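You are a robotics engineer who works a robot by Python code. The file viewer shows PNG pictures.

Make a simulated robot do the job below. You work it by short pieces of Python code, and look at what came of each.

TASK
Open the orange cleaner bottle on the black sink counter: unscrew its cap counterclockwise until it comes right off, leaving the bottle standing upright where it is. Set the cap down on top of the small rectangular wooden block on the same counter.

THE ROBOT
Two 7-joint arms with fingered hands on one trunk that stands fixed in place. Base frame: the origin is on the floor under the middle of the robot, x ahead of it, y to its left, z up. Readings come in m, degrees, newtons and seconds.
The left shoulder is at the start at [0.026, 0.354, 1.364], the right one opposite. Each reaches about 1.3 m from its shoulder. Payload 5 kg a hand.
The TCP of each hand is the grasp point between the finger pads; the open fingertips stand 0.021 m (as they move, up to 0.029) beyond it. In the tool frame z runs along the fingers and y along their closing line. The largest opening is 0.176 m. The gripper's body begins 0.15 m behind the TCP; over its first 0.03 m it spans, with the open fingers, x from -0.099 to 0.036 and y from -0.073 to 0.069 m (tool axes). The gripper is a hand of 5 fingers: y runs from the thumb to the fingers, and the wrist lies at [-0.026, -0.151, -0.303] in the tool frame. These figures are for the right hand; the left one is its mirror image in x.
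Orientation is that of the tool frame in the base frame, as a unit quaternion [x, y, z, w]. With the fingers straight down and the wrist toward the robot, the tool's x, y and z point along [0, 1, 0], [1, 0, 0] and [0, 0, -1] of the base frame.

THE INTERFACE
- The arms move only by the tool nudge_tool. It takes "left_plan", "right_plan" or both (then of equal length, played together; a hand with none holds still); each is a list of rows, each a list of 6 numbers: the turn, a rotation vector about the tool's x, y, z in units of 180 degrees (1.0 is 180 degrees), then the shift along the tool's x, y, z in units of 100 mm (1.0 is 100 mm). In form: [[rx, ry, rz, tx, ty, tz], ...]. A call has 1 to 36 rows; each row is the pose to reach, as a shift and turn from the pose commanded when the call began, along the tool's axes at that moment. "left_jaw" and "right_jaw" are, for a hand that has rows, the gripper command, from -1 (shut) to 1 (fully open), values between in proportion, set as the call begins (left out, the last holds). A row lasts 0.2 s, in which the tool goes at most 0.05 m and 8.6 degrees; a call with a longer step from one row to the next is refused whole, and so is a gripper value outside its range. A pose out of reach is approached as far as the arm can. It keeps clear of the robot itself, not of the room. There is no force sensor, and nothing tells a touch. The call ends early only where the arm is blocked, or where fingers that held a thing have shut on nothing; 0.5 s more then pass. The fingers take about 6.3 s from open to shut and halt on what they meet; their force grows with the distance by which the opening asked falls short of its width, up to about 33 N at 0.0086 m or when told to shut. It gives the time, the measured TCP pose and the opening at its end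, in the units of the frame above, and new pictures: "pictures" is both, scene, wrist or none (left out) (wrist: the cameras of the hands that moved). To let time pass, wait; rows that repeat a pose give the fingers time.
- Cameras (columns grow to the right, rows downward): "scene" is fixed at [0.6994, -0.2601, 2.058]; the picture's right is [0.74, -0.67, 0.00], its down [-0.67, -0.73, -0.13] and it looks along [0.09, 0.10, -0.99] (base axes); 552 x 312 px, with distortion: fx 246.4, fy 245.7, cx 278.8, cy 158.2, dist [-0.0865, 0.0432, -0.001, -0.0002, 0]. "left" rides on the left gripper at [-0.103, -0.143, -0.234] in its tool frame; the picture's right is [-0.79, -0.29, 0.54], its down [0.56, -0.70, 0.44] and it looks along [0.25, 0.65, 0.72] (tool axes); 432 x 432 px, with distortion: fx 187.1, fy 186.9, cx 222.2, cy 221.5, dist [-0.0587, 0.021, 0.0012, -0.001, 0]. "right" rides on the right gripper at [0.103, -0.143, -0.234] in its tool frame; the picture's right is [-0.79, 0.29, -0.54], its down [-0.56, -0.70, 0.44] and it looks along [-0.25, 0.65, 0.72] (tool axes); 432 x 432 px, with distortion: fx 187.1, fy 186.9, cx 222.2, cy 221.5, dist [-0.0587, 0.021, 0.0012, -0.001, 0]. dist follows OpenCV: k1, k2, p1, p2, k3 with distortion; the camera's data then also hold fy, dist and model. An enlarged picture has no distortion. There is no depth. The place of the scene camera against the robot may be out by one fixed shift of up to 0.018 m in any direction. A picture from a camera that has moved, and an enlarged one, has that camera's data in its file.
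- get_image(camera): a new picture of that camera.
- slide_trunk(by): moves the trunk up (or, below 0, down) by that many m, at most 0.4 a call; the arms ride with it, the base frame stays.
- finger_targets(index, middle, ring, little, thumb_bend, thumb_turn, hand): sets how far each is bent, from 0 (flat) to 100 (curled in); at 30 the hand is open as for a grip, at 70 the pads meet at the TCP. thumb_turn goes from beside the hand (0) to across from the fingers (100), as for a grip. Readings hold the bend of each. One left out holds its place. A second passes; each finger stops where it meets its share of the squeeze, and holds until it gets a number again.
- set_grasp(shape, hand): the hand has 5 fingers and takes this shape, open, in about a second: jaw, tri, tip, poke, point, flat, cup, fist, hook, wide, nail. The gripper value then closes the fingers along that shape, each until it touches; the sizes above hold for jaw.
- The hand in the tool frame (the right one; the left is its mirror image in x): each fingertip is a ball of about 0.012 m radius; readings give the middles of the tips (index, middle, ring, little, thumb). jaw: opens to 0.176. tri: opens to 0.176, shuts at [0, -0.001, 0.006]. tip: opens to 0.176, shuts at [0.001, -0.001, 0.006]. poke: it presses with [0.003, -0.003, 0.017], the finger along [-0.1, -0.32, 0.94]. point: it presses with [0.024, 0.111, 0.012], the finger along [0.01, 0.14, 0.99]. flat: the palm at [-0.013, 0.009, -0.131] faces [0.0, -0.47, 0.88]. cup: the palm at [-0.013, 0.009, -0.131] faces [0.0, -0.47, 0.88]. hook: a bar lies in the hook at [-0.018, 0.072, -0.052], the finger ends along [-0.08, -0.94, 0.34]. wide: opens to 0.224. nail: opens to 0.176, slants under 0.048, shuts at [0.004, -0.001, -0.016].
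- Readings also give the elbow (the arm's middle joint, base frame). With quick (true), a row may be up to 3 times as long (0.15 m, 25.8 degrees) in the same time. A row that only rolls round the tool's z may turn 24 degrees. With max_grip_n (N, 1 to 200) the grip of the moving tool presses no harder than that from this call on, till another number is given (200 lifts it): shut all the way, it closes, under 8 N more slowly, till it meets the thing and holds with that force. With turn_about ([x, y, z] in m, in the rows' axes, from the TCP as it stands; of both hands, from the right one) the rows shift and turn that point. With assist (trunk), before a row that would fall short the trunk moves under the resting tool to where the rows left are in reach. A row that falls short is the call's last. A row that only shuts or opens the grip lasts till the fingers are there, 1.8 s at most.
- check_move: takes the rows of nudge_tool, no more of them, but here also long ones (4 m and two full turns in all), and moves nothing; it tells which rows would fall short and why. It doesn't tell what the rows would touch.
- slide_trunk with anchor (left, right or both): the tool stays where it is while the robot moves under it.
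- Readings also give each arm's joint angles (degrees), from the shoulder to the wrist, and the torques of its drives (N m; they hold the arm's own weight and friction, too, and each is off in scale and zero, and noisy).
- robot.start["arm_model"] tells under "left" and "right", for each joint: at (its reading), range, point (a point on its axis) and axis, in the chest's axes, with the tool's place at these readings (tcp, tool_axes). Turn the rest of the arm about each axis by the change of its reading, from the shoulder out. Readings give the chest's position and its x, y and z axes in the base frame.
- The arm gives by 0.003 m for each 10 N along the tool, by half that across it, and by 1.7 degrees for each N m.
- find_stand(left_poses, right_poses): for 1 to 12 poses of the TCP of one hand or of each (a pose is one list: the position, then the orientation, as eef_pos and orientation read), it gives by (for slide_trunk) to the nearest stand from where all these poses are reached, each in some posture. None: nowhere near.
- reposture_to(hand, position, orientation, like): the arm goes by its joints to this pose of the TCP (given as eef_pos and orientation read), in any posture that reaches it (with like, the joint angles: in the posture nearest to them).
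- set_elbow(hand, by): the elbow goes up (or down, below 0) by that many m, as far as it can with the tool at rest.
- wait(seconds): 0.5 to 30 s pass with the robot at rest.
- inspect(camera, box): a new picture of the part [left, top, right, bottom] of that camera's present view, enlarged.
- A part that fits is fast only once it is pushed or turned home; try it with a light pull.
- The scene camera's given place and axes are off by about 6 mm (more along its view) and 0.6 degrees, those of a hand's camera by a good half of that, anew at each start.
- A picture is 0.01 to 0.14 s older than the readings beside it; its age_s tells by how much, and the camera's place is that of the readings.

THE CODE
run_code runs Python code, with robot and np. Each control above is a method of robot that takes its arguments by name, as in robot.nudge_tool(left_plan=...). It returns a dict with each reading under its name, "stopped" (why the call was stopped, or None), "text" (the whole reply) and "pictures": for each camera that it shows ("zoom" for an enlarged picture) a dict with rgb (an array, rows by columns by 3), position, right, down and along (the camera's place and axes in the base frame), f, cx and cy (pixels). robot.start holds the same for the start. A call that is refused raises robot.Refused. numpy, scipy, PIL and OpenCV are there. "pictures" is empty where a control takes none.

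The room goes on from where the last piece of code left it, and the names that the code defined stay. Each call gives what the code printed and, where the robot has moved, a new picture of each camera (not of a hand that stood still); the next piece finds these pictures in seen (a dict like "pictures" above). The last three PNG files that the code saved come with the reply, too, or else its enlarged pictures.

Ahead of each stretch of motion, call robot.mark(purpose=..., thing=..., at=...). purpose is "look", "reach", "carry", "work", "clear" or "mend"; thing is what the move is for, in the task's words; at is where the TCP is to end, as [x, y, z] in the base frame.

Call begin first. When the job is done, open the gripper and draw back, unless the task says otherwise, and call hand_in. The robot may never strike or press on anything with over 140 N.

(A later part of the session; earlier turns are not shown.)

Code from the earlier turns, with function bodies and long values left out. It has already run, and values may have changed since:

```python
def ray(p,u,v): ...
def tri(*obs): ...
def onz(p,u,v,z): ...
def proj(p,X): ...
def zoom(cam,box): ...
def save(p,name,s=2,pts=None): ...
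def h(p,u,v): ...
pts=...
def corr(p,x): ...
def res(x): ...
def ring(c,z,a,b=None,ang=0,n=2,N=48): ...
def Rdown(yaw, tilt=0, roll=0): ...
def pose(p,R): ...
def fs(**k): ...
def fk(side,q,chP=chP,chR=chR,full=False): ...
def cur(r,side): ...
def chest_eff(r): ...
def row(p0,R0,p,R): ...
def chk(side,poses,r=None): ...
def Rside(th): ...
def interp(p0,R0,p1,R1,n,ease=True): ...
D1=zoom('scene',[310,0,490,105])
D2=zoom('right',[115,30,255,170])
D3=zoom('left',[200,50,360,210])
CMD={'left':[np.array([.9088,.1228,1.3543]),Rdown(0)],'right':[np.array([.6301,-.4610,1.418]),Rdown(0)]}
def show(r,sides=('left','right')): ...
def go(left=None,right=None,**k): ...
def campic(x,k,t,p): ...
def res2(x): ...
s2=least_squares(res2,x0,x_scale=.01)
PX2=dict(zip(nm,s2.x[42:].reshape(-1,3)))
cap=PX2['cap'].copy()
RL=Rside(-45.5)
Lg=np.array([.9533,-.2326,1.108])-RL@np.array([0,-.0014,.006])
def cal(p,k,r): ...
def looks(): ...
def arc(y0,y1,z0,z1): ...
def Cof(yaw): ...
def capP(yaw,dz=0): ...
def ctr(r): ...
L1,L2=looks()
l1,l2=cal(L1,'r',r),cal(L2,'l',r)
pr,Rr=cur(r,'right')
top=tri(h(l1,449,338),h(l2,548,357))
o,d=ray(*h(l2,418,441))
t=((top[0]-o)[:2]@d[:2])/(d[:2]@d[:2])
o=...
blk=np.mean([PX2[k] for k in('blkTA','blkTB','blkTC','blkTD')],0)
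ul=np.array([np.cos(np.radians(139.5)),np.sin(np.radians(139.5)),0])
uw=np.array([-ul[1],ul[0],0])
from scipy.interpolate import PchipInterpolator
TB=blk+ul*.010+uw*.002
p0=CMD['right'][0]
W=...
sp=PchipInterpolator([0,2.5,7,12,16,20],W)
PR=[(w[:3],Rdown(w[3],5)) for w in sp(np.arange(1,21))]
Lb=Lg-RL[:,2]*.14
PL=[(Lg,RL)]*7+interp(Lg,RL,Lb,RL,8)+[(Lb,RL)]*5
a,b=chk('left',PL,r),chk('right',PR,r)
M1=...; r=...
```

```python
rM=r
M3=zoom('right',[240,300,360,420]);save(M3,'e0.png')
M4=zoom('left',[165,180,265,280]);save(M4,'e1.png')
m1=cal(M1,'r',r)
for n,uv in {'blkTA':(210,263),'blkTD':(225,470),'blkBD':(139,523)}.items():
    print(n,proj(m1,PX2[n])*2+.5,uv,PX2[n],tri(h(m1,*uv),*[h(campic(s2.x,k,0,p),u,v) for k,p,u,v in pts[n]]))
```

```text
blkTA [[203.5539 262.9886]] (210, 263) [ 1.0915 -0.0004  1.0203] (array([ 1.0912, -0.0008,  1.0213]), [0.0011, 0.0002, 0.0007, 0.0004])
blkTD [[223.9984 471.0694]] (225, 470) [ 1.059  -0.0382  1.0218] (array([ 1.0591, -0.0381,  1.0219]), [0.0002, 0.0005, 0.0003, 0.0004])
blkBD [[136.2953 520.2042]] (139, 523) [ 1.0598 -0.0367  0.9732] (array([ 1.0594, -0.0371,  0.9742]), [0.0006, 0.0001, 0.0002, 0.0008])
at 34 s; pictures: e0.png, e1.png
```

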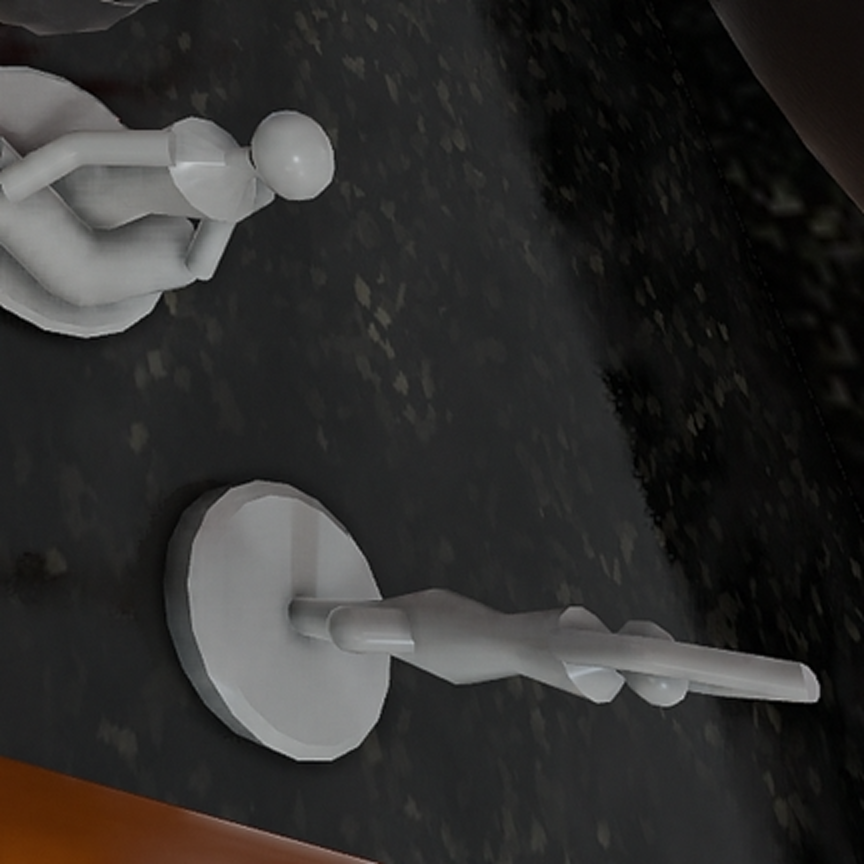

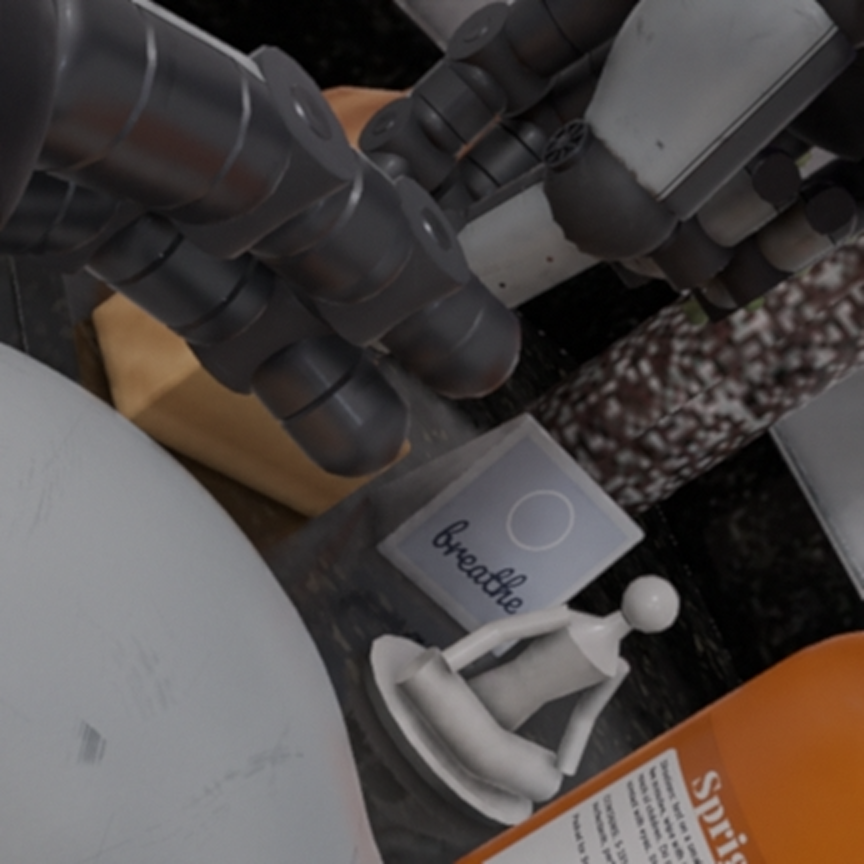

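```python
TP=TB-uw*.0015;TP[2]=1.040;RB=Rdown(20,5)
P=[(np.array([TP[0],TP[1],z]),RB) for z in(1.058,1.050,1.045,1.042,1.040)]
a=chk('right',P,r);print(a)
if a=='every row is in reach':
    robot.mark(purpose='carry',thing='cap, onto the small rectangular wooden block',at=TP.tolist())
    r=go(right=P);print(ctr(r))
    N1=zoom('right',[155,215,275,335]);save(N1,'e0.png')
    N2=zoom('left',[165,180,265,280]);save(N2,'e1.png')
```

```text
every row is in reach
["right joints allow a turn about the tool's z of: [40.0, -10.0]"]
t 35.7 stopped None chest [0.0248, 0.0003, 1.3639]
left [ 0.8509 -0.129   1.1077] err mm [-1.1 -1.5 -0.3] deg [0.03 0.07 0.09] gap 0.144 bend [38.0, 38.0, 95.0, 96.0, 37.0, 98.0]
  tips [[-0.0152, 0.0834, 0.0062], [0.0149, 0.0828, 0.0065], [-0.0002, -0.0852, 0.0061]] 
  q [40.7, 9.5, -65.7, 100.2, -41.9, -64.4, 162.3] tau [49.46, -9.4, 29.54, 18.22, -9.95, 3.39, -0.03] elbow [0.3538, 0.4045, 0.9861]
right [ 1.1063 -0.0505  1.0432] err mm [-0.4 -3.9  3.2] deg [-0.42  0.15  0.03] gap 0.0313 bend [64.0, 64.0, 100.0, 100.0, 63.0, 100.0]
  tips [[0.0163, 0.0246, 0.0063], [-0.0151, 0.0266, 0.0062], [0.001, -0.0285, 0.0048]] 
  q [95.4, 3.9, -106.2, 38.3, 91.4, -42.6, 19.5] tau [66.77, 2.89, 18.6, -12.71, -1.68, 4.3, 0.25] elbow [0.5252, -0.3537, 1.3895]
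(array([-0.001 ,  0.0008]), np.float64(0.0293908319962217))
at 36 s; pictures: scene, right, e0.png, e1.png
```

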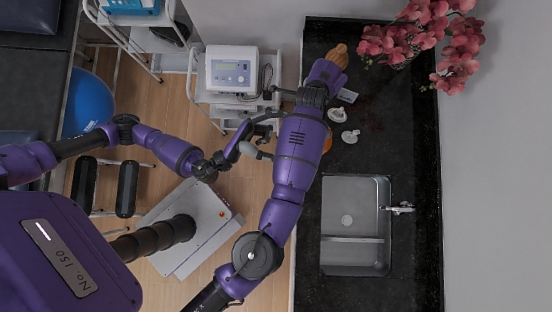

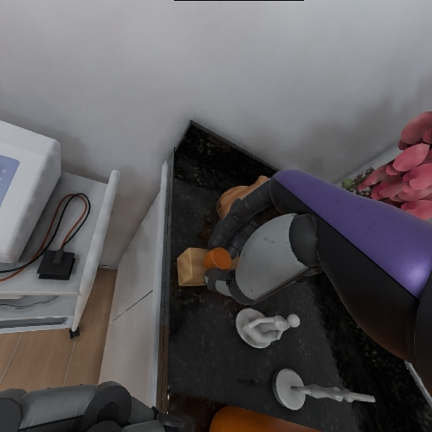

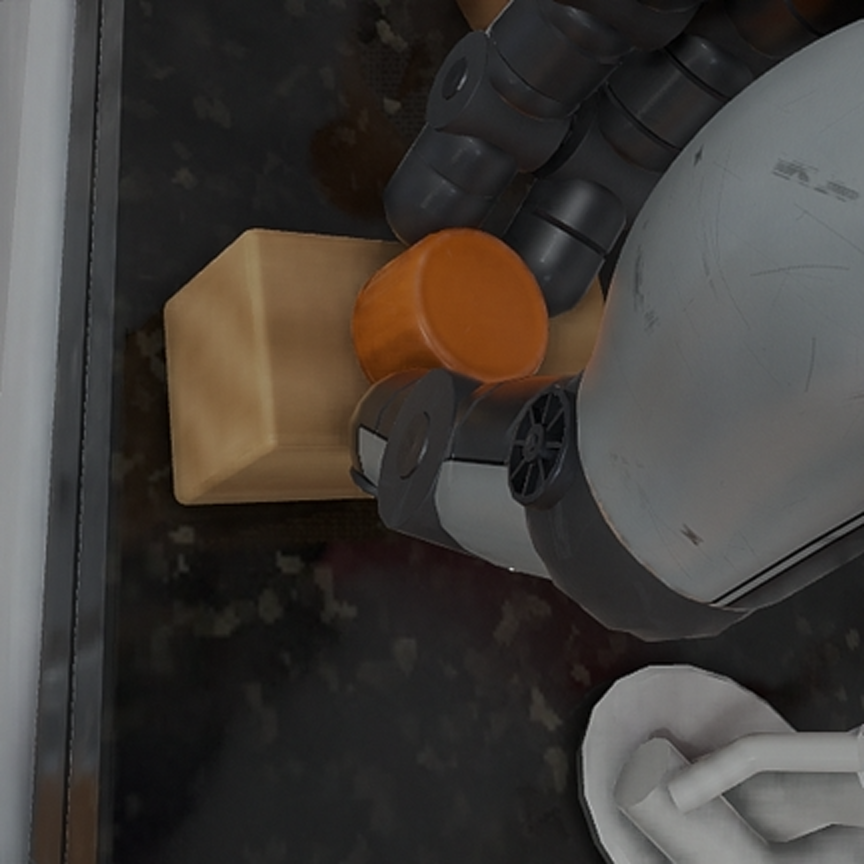

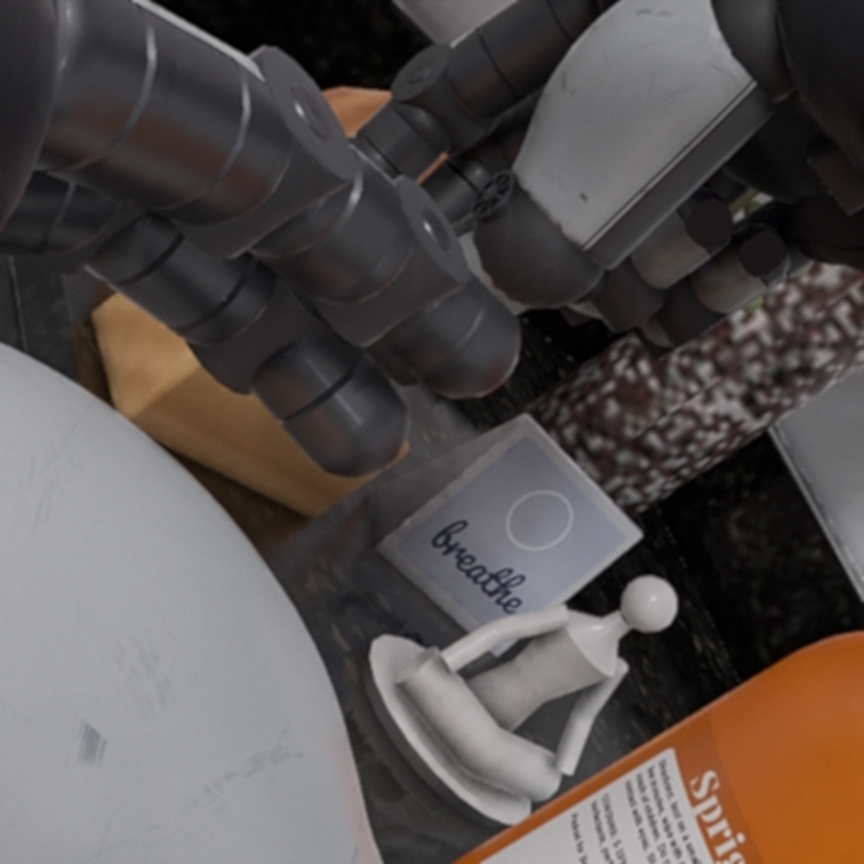

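```python
End=np.array([1.04,-.05,1.23])
sp=PchipInterpolator([0,3,6,10],np.array([TP+[0,0,.003],TP+[0,0,.04],[1.085,-.047,1.155],End]))
P=[(TP+[0,0,z],RB) for z in(.0005,.0015,.002,.0025,.003)]+[(w,RB) for w in sp(np.arange(1,11))]
a=chk('right',P,r);print(a)
if a=='every row is in reach':
    robot.mark(purpose='clear',thing='cap on the small rectangular wooden block',at=End.tolist())
    r=go(right=P,right_jaw=-.2)
    pic=robot.get_image(camera='right')['pictures']['right'];u,v=proj(pic,blk)[0];print(u,v)
    O1=zoom('right',[int(u-45),int(v-45),int(u+45),int(v+45)]);save(O1,'e0.png')
    O2=zoom('left',[180,200,330,350]);save(O2,'e1.png')
    O3=zoom('scene',[285,35,385,165]);save(O3,'e2.png')
```

```text
every row is in reach
["right joints allow a turn about the tool's z of: [60.0, -40.0]"]
t 40.2 stopped None chest [0.0249, 0.0006, 1.3636]
left [ 0.8509 -0.1285  1.1077] err mm [-1.1 -1.  -0.3] deg [0.03 0.07 0.09] gap 0.1441 bend [38.0, 38.0, 95.0, 96.0, 37.0, 98.0]
  tips [[-0.0152, 0.0834, 0.0062], [0.0149, 0.0828, 0.0065], [-0.0002, -0.0852, 0.0061]] 
  q [40.7, 9.5, -65.7, 100.2, -41.9, -64.5, 162.3] tau [48.89, -8.79, 28.63, 16.71, -9.89, 3.61, 0.12] elbow [0.3543, 0.4018, 0.9846]
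right [ 1.0393 -0.0507  1.2303] err mm [-0.7 -0.7  0.3] deg [-0.39 -0.42 -0.04] gap 0.0719 bend [54.0, 54.0, 95.0, 96.0, 53.0, 100.0]
  tips [[0.0148, 0.0471, 0.0068], [-0.0156, 0.0483, 0.0075], [-0.0003, -0.0491, 0.0044]] 
  q [111.4, 11.7, -108.4, 57.6, 93.4, -50.4, 29.9] tau [64.46, 5.6, 25.18, -18.06, -2.59, 4.79, 0.64] elbow [0.4974, -0.4199, 1.5233]
189.40188489774442 272.637717725657
at 40 s; pictures: scene, right, e0.png, e1.png, e2.png
```

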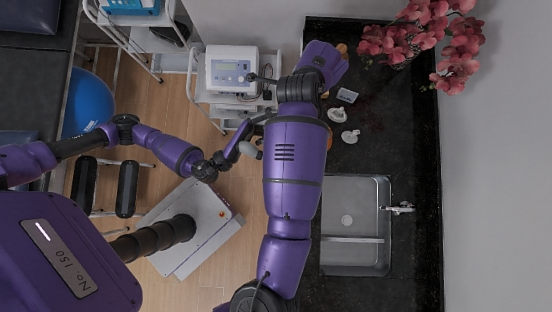

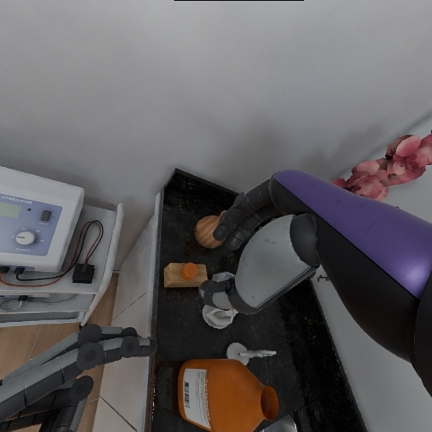

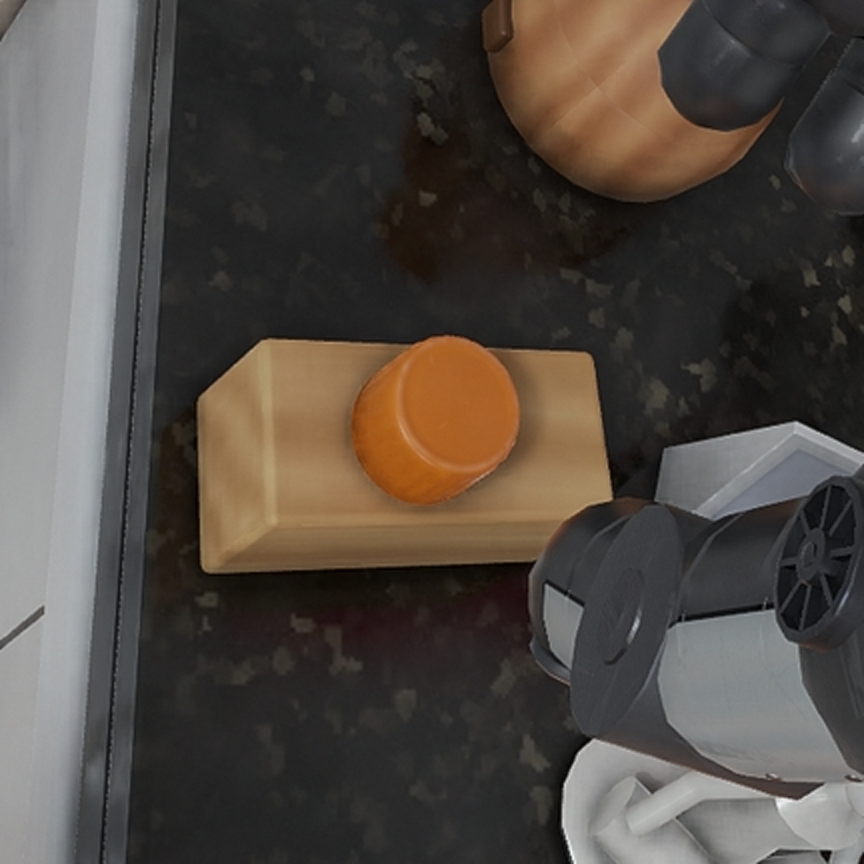

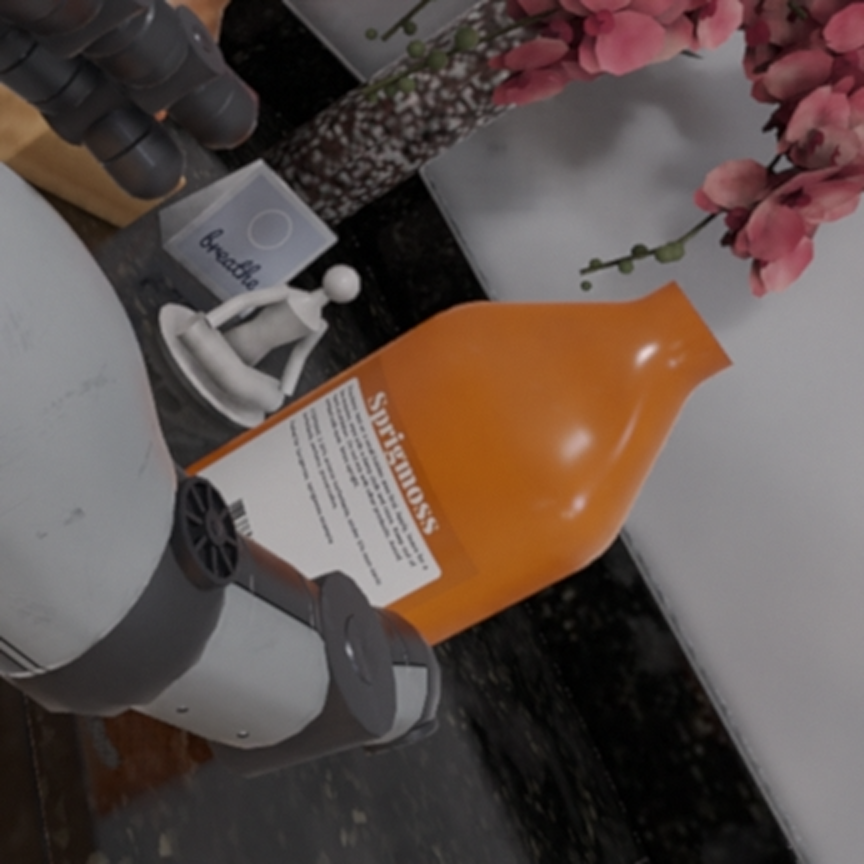

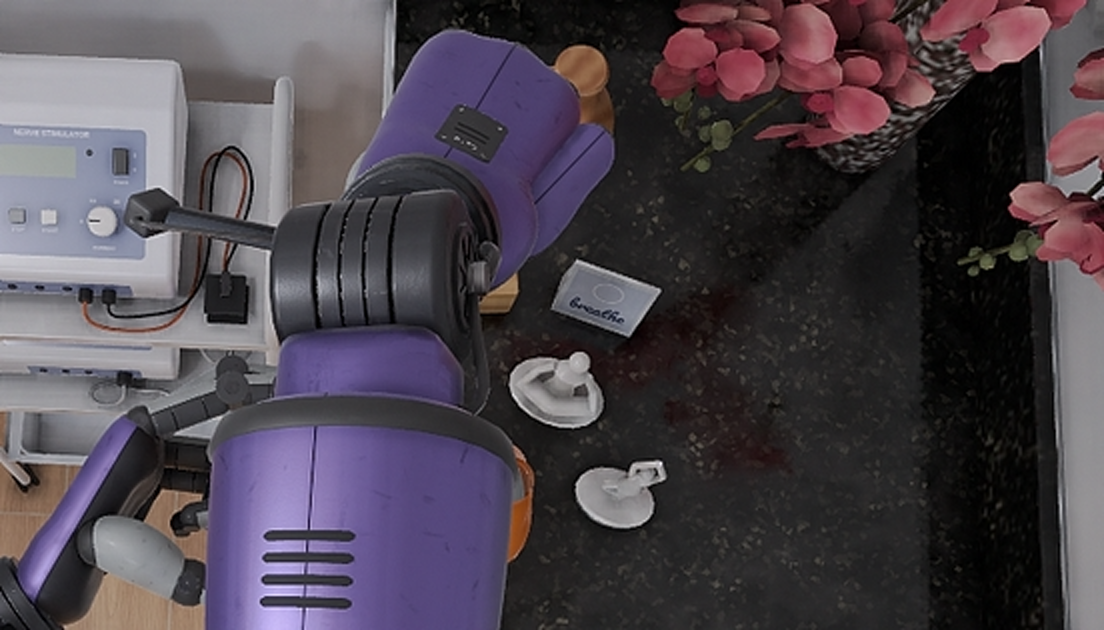

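```python
o2=cal(O2,'l',r);o1=cal(O1,'r',r);o3=campic(s2.x,'s',0,O3)
for n,p,uv in[('labTL',o2,(357,377)),('labTR',o2,(442,575)),('head1',o2,(342,284)),('sgTL',o2,(261,159)),('blkTA',o1,(265,338)),('blkTB',o1,(592,352)),('f2head',o3,(641,475))]:
    o,d=ray(*h(p,*uv));print(n,round(1e3*np.linalg.norm(np.cross(PX2[n]-o,d)),1),'mm')
o,d=ray(*h(o2,703,322));t=((cap-o)[:2]@d[:2])/(d[:2]@d[:2]);print('neck',o+t*d,cap)
```

```text
labTL 2.7 mm
labTR 3.3 mm
head1 1.7 mm
sgTL 0.8 mm
blkTA 1.1 mm
blkTB 2.0 mm
f2head 5.1 mm
neck [ 0.9523 -0.2343  1.209 ] [ 0.9529 -0.233   1.2269]
at 40 s; pictures: none, as the robot has not moved
```

Request:
hand_in()

```text
Handed in.
```

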